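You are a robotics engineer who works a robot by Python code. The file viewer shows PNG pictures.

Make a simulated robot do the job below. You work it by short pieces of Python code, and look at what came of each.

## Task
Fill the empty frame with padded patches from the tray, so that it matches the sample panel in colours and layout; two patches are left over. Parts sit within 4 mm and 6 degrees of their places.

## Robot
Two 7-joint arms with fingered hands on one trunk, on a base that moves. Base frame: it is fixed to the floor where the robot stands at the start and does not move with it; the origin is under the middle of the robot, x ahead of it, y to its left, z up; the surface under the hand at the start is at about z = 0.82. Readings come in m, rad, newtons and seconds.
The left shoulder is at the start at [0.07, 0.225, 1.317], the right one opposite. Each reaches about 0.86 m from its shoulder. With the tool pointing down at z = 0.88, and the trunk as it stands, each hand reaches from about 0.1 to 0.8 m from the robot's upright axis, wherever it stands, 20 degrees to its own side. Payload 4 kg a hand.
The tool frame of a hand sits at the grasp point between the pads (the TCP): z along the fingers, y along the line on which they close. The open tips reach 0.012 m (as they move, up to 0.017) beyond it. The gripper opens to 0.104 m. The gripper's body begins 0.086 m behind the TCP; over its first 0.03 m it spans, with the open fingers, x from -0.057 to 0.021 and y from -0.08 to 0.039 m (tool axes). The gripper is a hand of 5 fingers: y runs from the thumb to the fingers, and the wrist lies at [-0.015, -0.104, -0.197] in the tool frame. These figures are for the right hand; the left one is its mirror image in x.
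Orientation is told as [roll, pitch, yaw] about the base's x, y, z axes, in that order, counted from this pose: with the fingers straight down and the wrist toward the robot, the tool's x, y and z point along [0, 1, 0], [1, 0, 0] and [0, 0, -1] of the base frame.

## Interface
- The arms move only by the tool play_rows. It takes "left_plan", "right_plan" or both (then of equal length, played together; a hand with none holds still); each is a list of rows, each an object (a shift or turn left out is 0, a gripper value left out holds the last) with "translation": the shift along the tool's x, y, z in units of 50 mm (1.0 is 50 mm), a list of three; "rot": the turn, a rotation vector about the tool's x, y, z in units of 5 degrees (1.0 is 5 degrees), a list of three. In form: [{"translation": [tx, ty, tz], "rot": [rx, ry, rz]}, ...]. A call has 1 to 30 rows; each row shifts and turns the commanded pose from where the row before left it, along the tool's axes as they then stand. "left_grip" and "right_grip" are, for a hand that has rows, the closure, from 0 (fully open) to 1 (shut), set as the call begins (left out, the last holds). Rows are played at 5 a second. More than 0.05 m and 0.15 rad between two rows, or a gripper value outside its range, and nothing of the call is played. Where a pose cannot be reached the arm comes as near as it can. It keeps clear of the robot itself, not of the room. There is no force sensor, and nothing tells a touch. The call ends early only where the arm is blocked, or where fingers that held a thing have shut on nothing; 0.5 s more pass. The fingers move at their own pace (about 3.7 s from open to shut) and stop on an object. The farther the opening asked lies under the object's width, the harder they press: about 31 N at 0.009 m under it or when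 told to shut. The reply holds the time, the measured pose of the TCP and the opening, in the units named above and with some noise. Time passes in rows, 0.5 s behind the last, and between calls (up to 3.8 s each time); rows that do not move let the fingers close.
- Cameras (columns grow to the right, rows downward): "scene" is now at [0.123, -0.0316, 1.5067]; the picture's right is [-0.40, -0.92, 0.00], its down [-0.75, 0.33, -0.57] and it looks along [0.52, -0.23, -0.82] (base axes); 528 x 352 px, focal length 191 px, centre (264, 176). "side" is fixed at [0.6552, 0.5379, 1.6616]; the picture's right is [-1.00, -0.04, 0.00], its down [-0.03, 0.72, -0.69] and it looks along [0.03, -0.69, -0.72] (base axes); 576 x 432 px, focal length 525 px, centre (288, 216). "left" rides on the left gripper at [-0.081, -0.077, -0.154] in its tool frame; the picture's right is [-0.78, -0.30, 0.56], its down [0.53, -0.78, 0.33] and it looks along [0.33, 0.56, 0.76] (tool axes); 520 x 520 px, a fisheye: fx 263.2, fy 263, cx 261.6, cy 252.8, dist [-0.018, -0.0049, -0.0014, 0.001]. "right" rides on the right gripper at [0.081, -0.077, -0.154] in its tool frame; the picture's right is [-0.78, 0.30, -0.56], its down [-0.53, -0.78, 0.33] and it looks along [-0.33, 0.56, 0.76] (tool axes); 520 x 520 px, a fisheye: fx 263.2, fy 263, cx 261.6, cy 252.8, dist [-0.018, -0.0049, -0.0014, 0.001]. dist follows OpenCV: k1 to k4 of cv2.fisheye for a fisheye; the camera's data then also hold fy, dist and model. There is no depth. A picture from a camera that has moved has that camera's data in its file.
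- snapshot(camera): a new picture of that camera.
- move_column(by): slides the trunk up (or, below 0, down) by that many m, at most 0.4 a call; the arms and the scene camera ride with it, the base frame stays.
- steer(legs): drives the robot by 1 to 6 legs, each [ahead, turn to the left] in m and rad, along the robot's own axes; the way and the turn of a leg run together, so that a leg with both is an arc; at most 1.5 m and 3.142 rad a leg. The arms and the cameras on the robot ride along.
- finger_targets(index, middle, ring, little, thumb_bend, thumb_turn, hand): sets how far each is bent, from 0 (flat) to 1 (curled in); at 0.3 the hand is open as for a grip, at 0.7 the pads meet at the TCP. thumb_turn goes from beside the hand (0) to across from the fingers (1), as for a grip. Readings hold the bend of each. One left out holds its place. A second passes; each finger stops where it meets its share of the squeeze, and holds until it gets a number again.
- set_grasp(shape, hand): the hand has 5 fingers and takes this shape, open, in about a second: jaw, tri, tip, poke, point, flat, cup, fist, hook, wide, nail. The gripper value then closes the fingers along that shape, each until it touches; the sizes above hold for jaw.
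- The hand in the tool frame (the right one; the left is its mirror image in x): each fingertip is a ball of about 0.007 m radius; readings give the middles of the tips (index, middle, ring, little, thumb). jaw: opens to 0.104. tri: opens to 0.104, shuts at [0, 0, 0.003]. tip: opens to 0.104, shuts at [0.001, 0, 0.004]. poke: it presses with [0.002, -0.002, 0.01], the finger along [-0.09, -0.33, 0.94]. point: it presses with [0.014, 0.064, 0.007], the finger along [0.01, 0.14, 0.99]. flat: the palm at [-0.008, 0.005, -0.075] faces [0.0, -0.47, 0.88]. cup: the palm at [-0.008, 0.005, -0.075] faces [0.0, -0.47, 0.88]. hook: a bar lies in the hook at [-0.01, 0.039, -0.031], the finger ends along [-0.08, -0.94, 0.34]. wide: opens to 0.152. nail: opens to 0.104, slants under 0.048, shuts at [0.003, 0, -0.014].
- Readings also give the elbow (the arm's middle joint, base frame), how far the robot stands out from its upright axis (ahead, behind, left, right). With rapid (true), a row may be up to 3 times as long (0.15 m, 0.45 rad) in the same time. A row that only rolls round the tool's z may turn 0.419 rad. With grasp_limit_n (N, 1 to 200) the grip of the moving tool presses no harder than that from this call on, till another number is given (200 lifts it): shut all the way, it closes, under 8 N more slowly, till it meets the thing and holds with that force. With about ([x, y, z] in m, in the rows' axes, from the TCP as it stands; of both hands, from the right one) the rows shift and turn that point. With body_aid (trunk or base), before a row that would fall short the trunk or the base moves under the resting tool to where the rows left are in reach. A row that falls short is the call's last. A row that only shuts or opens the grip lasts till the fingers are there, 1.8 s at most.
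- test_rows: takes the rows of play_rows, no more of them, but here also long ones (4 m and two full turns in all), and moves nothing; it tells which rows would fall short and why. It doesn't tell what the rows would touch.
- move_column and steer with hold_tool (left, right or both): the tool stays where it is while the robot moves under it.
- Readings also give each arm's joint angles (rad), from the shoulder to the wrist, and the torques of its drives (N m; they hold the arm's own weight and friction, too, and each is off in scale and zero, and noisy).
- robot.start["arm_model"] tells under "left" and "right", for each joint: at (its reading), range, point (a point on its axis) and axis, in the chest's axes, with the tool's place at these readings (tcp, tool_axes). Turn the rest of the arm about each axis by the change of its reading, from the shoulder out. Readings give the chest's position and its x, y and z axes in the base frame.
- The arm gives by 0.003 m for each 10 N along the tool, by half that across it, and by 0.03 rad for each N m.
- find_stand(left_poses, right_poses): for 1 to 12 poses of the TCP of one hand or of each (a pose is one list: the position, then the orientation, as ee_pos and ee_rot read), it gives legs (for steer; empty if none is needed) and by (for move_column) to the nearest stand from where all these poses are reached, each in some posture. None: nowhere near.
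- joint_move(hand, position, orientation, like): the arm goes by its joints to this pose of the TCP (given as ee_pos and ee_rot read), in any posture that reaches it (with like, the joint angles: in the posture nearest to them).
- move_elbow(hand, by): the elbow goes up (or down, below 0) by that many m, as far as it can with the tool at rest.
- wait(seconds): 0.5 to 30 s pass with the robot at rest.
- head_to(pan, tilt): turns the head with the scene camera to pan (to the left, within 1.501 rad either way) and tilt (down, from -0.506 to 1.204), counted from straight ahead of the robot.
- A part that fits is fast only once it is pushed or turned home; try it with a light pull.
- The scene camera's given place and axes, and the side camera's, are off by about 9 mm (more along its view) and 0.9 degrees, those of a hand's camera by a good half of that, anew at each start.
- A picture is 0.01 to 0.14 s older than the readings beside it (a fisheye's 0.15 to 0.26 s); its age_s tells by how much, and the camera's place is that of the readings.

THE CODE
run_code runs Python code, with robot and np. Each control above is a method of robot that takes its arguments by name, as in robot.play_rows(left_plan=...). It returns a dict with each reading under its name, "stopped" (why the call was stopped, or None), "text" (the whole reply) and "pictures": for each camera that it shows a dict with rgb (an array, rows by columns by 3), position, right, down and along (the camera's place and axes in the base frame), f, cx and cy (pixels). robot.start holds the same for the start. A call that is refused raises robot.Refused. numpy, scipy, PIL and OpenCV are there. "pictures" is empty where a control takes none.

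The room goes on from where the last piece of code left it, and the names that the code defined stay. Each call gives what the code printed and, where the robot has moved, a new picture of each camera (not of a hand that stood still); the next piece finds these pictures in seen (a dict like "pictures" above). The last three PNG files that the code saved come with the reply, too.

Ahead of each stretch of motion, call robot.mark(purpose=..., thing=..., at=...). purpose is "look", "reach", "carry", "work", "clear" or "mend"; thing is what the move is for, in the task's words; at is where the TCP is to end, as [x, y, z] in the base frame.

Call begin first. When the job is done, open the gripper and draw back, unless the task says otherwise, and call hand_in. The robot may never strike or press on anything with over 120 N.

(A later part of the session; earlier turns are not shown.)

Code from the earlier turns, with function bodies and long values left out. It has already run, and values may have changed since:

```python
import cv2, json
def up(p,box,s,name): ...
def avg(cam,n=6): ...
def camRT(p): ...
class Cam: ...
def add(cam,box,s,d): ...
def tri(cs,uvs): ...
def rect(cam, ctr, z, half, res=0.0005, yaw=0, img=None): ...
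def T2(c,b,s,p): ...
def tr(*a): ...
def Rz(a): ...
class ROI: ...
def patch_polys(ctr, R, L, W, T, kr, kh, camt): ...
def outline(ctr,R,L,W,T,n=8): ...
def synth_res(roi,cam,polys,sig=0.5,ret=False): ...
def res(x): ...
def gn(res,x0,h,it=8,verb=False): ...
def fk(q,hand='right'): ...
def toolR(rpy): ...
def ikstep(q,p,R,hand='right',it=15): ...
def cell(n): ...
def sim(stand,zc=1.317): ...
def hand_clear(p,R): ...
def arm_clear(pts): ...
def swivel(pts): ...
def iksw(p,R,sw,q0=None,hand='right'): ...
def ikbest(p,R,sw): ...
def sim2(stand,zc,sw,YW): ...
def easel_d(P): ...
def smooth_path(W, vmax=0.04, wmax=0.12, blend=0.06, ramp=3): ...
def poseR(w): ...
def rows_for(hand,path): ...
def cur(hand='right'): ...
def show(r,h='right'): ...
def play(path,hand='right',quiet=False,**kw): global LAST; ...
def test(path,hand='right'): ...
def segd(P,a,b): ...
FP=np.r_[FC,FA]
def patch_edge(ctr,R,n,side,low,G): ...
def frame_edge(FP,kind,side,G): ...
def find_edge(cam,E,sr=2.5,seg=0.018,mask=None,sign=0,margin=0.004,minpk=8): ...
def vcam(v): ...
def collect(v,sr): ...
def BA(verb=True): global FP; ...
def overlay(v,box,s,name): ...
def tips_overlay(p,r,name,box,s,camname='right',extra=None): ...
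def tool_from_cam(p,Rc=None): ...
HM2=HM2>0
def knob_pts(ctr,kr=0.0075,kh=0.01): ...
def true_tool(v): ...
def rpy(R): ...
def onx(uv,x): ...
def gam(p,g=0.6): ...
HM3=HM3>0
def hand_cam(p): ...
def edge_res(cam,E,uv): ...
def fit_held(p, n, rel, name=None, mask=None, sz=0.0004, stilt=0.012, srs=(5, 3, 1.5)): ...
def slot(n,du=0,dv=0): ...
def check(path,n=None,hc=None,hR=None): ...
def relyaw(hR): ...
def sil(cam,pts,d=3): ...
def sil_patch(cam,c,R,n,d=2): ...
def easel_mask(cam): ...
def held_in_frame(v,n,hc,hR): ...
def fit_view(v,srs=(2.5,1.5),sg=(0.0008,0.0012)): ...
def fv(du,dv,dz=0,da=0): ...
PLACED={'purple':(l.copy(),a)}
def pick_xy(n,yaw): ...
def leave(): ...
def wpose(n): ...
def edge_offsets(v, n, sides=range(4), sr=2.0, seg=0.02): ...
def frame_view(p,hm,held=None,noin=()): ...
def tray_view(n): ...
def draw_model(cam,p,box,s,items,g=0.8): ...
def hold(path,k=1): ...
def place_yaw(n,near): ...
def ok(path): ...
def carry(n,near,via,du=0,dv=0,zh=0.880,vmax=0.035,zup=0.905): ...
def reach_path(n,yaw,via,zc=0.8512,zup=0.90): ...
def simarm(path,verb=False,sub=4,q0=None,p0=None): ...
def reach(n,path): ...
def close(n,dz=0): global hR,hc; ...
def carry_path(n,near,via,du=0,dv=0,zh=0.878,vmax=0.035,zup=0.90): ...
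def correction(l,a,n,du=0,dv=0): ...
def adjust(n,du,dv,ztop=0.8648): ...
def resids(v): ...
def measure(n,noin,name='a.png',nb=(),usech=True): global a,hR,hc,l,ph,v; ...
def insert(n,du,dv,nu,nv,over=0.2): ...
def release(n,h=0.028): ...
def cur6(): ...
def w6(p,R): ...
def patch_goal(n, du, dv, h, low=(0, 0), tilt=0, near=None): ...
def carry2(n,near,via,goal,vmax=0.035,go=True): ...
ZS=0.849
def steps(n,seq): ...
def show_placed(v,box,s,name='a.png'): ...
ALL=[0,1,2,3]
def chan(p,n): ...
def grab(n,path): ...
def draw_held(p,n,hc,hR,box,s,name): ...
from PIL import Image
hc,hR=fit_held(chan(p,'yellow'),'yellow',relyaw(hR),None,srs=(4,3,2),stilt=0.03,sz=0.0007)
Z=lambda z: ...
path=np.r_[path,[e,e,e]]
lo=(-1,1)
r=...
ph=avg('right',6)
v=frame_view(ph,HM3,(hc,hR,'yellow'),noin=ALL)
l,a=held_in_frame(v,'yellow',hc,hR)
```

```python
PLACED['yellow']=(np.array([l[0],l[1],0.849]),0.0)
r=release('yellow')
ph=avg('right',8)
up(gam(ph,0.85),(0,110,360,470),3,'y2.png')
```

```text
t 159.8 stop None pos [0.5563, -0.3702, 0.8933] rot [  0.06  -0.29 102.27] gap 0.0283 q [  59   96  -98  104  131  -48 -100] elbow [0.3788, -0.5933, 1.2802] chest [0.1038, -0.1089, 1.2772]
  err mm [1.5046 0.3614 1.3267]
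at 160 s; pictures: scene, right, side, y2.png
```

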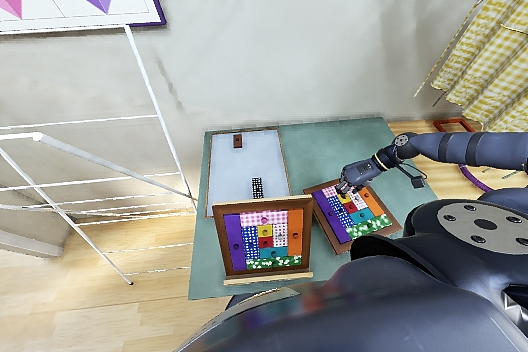

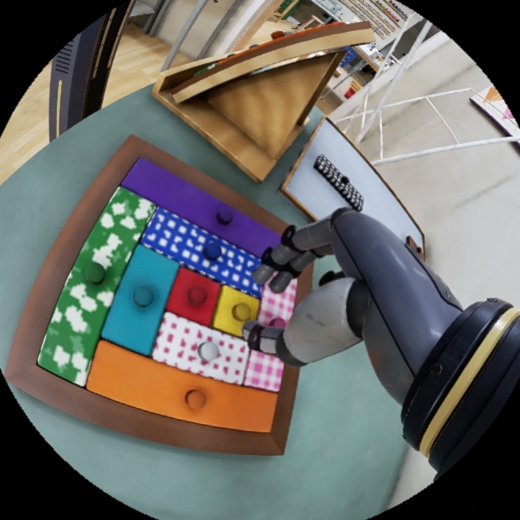

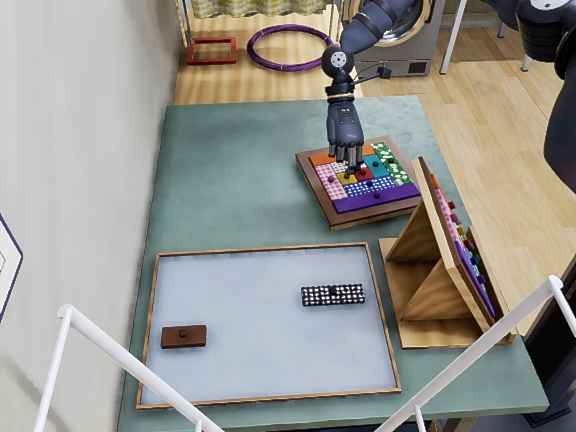

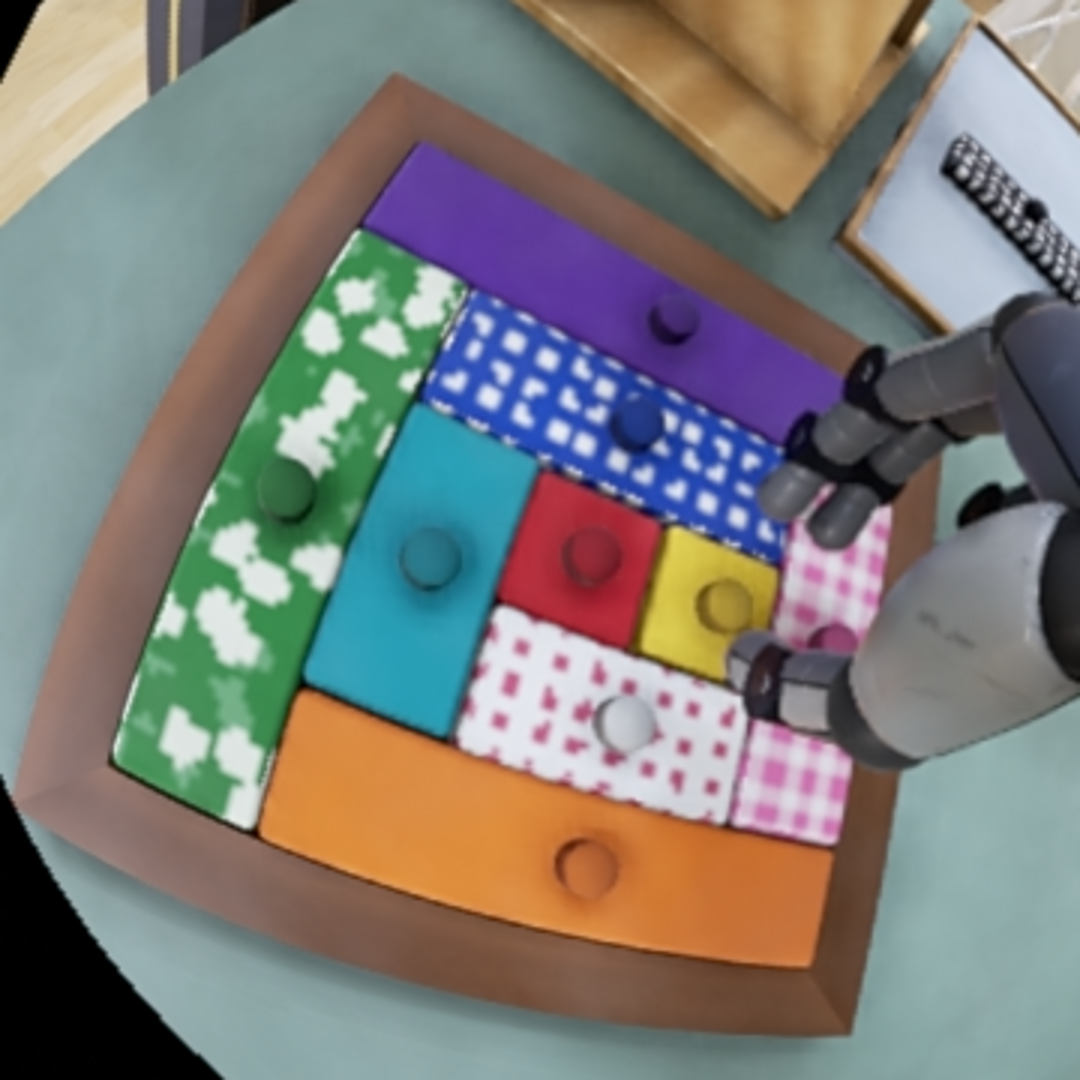

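```python
v=frame_view(ph,HM2,noin=ALL)
for n in PLACED: edge_offsets(v,n)
# top-down rectified view with ideal grid
cam=vcam(v);S=4
uu,vv=np.meshgrid(np.arange(125,-125,-1/S),np.arange(125,-125,-1/S),indexing='ij')
P=np.c_[uu.ravel(),vv.ravel(),0*uu.ravel()]/1e3@Rz(FP[2]).T+np.r_[FP[:2],ZS]
uv=(cam.proj(P)-0.5).astype(np.float32).reshape(*uu.shape,2)
im=cv2.remap(ph['rgbf'],uv[...,0],uv[...,1],cv2.INTER_CUBIC).clip(0,255).astype(np.uint8)
for a_ in range(-100,101,40):
    for b_ in range(-100,101,40):
        cv2.drawMarker(im,(int((125-b_)*S),int((125-a_)*S)),(0,255,0),cv2.MARKER_CROSS,32,1)
Image.fromarray(im).save('f0.png')
sc=avg('scene',10);up(sc,(205,160,415,290),5,'f1.png')
sd=avg('side',8);up(sd,(285,125,445,235),6,'f2.png')
```

```text
view n 39 med 0.05 d [-0.19 -0.85 -0.15  0.11 -0.16 -0.68]
  purple side 1 [[46.8, 99.8], [27.7, 99.6], [8.7, 99.7], [-10.3, 99.6], [-29.3, 99.5], [-48.3, 99.6], [-67.3, 99.6], [-86.3, 99.5]]
  purple side 2 [[-99.9, 86.2], [-99.8, 70.7]]
  green side 0 [[-72.7, 60.1], [-88.3, 60.0]]
  green side 1 [[-100.5, 44.8], [-100.2, 26.0], [-100.2, 7.3], [-100.2, -11.3], [-100.4, -30.0], [-100.0, -48.7], [-99.8, -67.3], [-100.4, -86.1]]
  green side 2 [[-88.0, -99.7], [-72.6, -99.7]]
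  orange side 0 [[99.0, -88.0], [98.8, -72.4]]
  orange side 1 [[83.5, -59.2], [64.8, -59.3], [46.2, -60.1], [27.6, -59.9], [8.9, -60.1], [-9.7, -60.1], [-28.4, -60.8], [-47.0, -60.7]]
  orange side 2 [[-60.3, -72.4], [-61.2, -88.0]]
  orange side 3 [[-47.0, -100.3], [-28.4, -100.3], [-9.7, -100.3], [9.0, -100.3], [27.7, -100.3], [46.4, -100.3], [65.1, -100.4], [83.8, -100.3]]
  blue side 1 [[27.6, 60.3], [9.2, 60.3], [-9.2, 60.2], [-27.7, 60.4], [-46.1, 60.2]]
  blue side 2 [[-60.0, 46.7], [-60.0, 31.3]]
  teal side 0 [[-33.5, 20.5], [-49.1, 20.9]]
  teal side 1 [[-60.4, 6.6], [-60.4, -11.0], [-61.9, -28.7], [-60.5, -46.2]]
  teal side 3 [[-22.2, -46.2], [-22.0, -28.6], [-21.7, -10.9], [-21.7, 6.7]]
  white side 0 [[59.0, -48.2]]
  white side 1 [[27.6, -21.1], [9.9, -21.3], [-7.7, -21.2]]
  red side 0 [[17.7, -8.3], [17.7, 7.2]]
  red side 1 [[6.3, 21.1], [-9.3, 21.1]]
  yellow side 1 [[46.5, 20.1], [31.0, 20.0]]
at 160 s; pictures: f0.png, f1.png, f2.png
```

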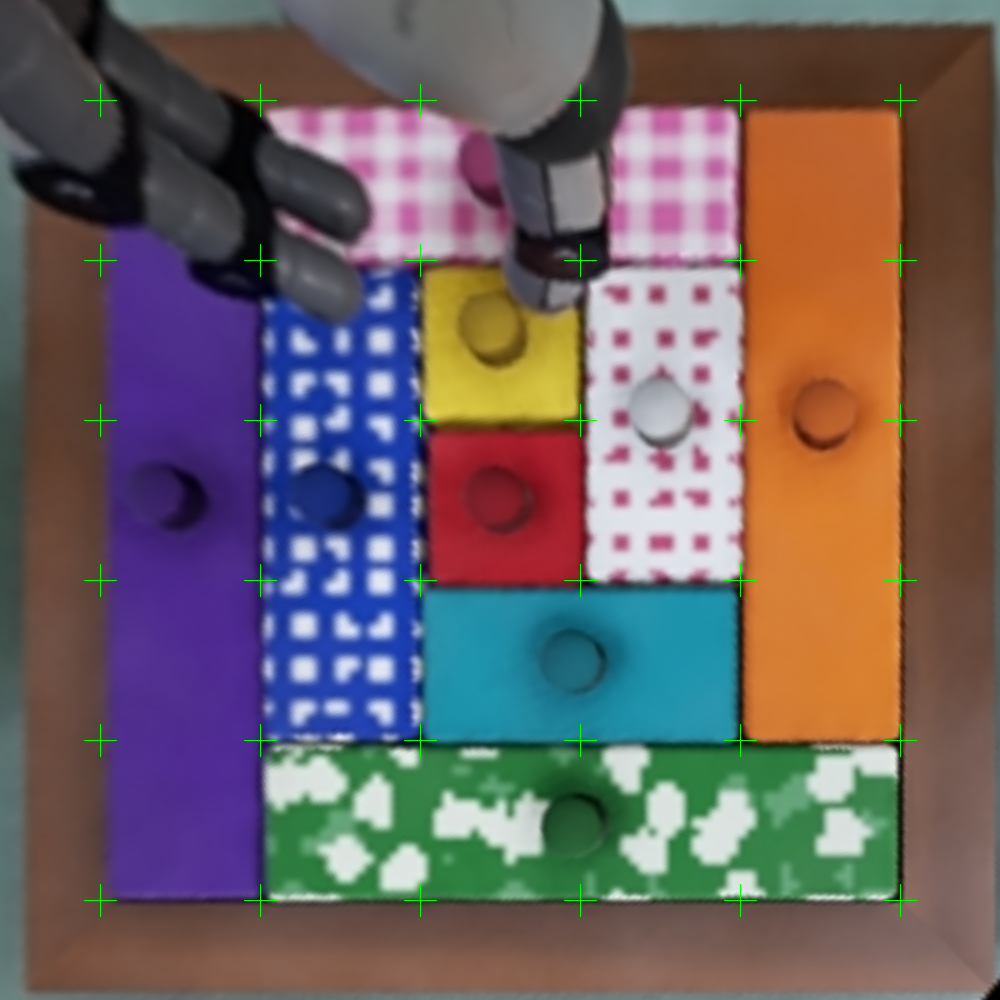

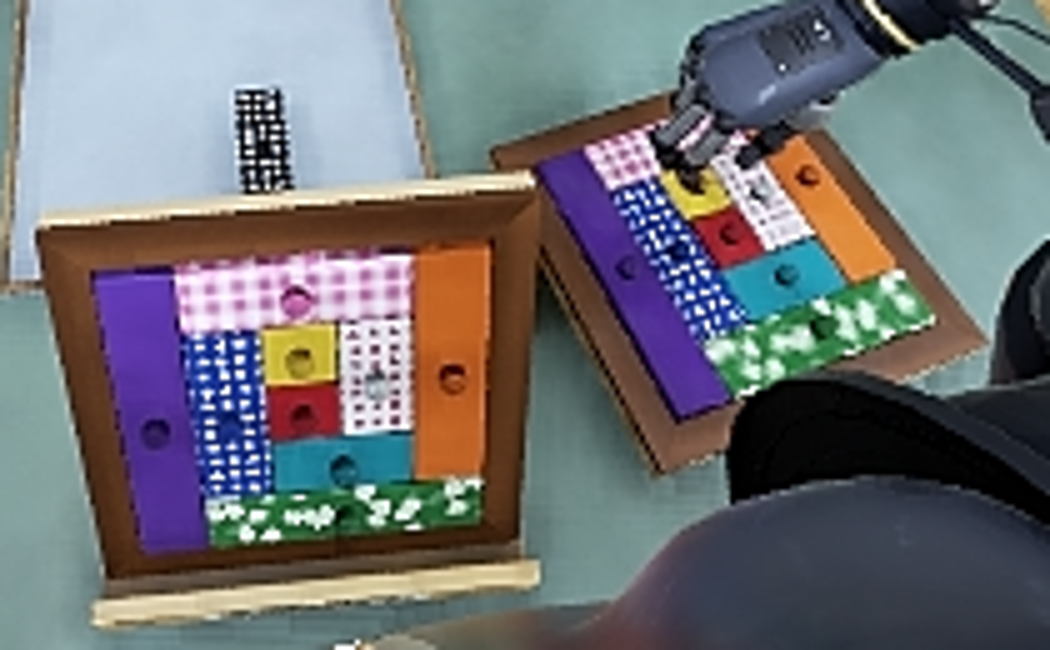

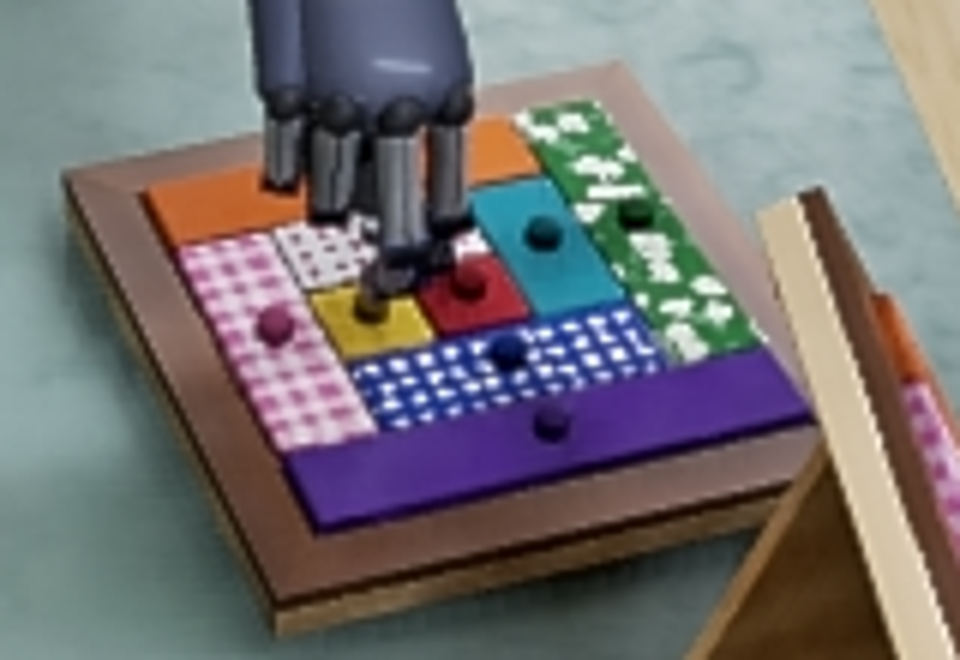

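```python
c=cur6()
cands={}
for nm,e in dict(a=[0.57,-0.44,1.02,np.radians(90),0,0],b=[0.58,-0.47,1.02,np.radians(75),0,0],c=[0.56,-0.40,1.03,c[3],0,0]).items():
    path=smooth_path([c,c+Z(0.04),e],vmax=0.03,blend=0.04);path=hold(path,1)
    print(nm,len(path));simarm(path,p0=cur6());print(min(hand_clear(w[:3],poseR(w)) for w in path),ok(path));cands[nm]=path
```

```text
a 9
arm-easel 0.232 end q [ 65. 112. -85. 105. 134. -64. -89.] swivel 109.0 emax 0.0001 max step 3.0
every row is in reach
0.1071197283192529 True
b 10
arm-easel 0.232 end q [ 64. 115. -87. 104. 136. -57. -83.] swivel 111.0 emax 0.0001 max step 4.0
every row is in reach
0.10706912597269758 True
c 9
arm-easel 0.232 end q [ 67. 108. -82. 109. 131. -69. -89.] swivel 105.0 emax 0.0001 max step 4.0
every row is in reach
0.10705116961121869 True
at 160 s; pictures: scene, side
```

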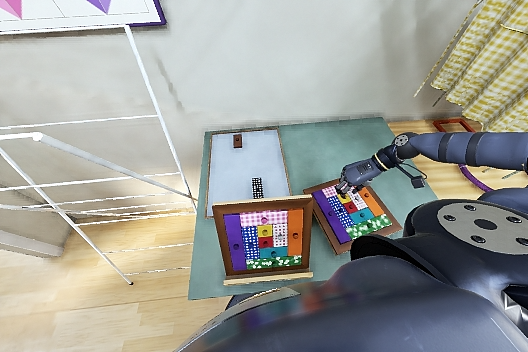

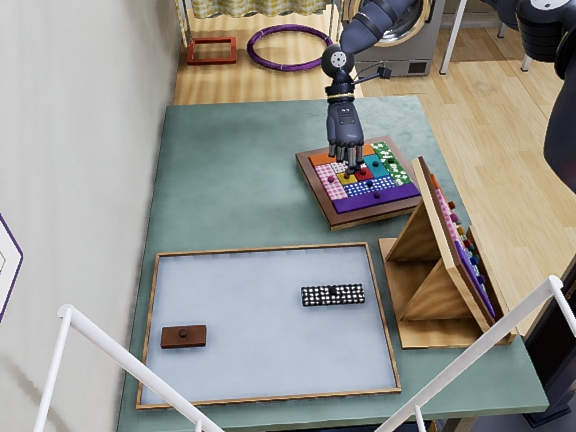

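```python
path=hold(cands['b'],2)
robot.mark(purpose='clear',thing='filled frame',at=path[-1][:3].tolist())
r=play(path,right_grip=0.0)
sc=avg('scene',8);up(sc,(195,115,415,290),4,'f1.png')
sd=avg('side',8);up(sd,(285,125,445,235),6,'f2.png')
```

```text
t 162.3 stop None pos [0.5789, -0.4686, 1.0215] rot [-0.23 -0.06 74.83] gap 0.0979 q [ 69 116 -89 104 134 -58 -82] elbow [0.2769, -0.6146, 1.3208] chest [0.1038, -0.1089, 1.2781]
  err mm [-1.1  1.4  1.5]
at 162 s; pictures: scene, right, side, f1.png, f2.png
```

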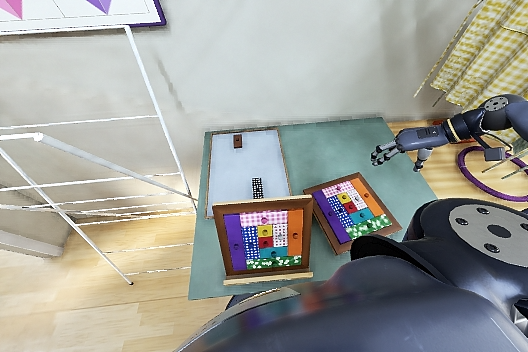

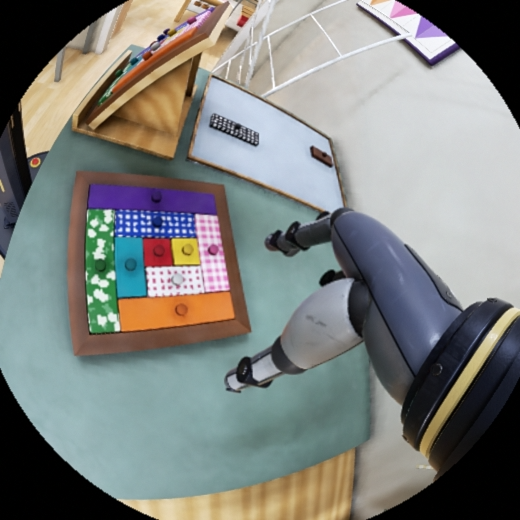

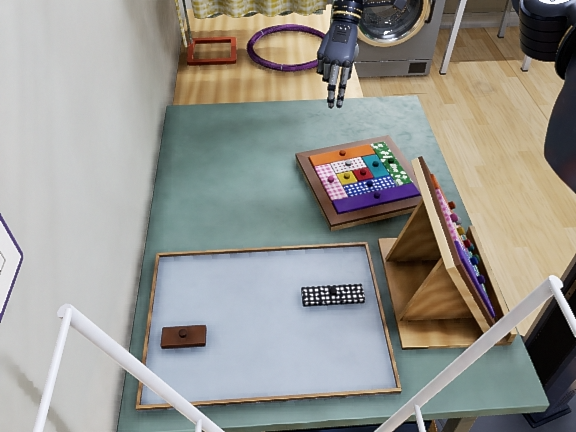

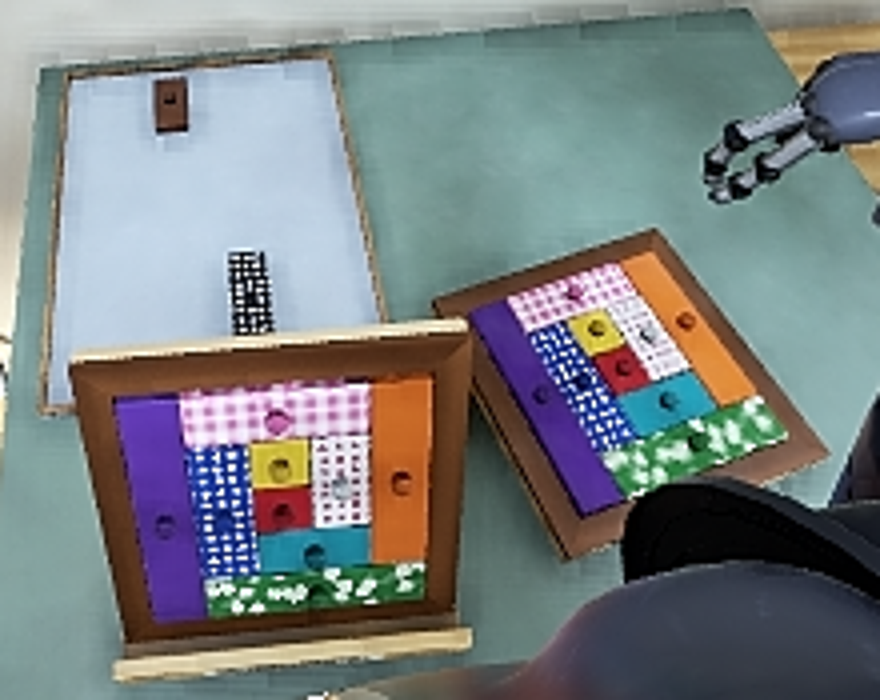

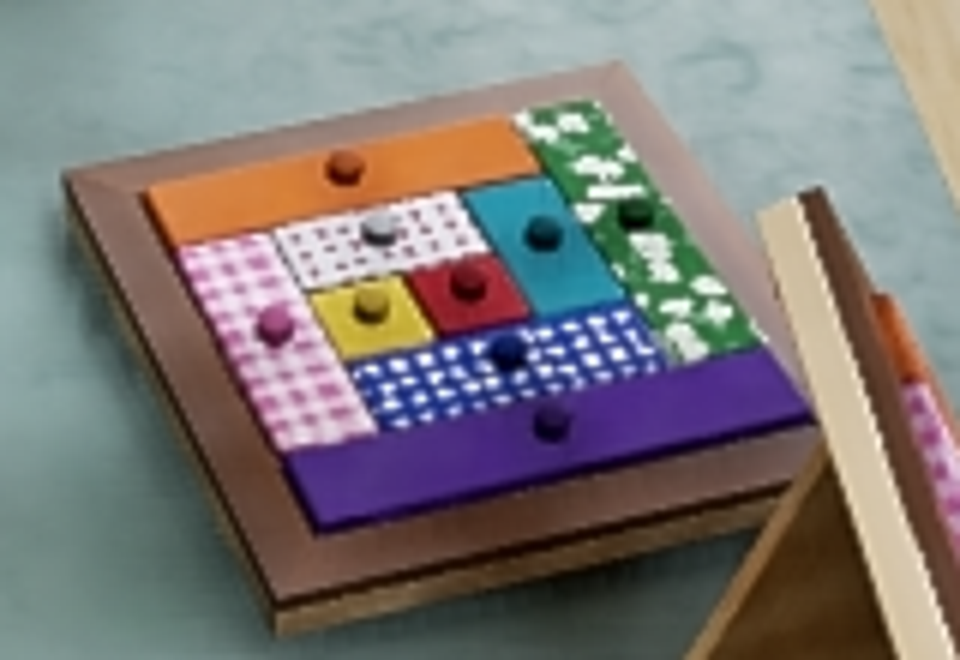

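Request:
hand_in()

```text
Handed in.
```

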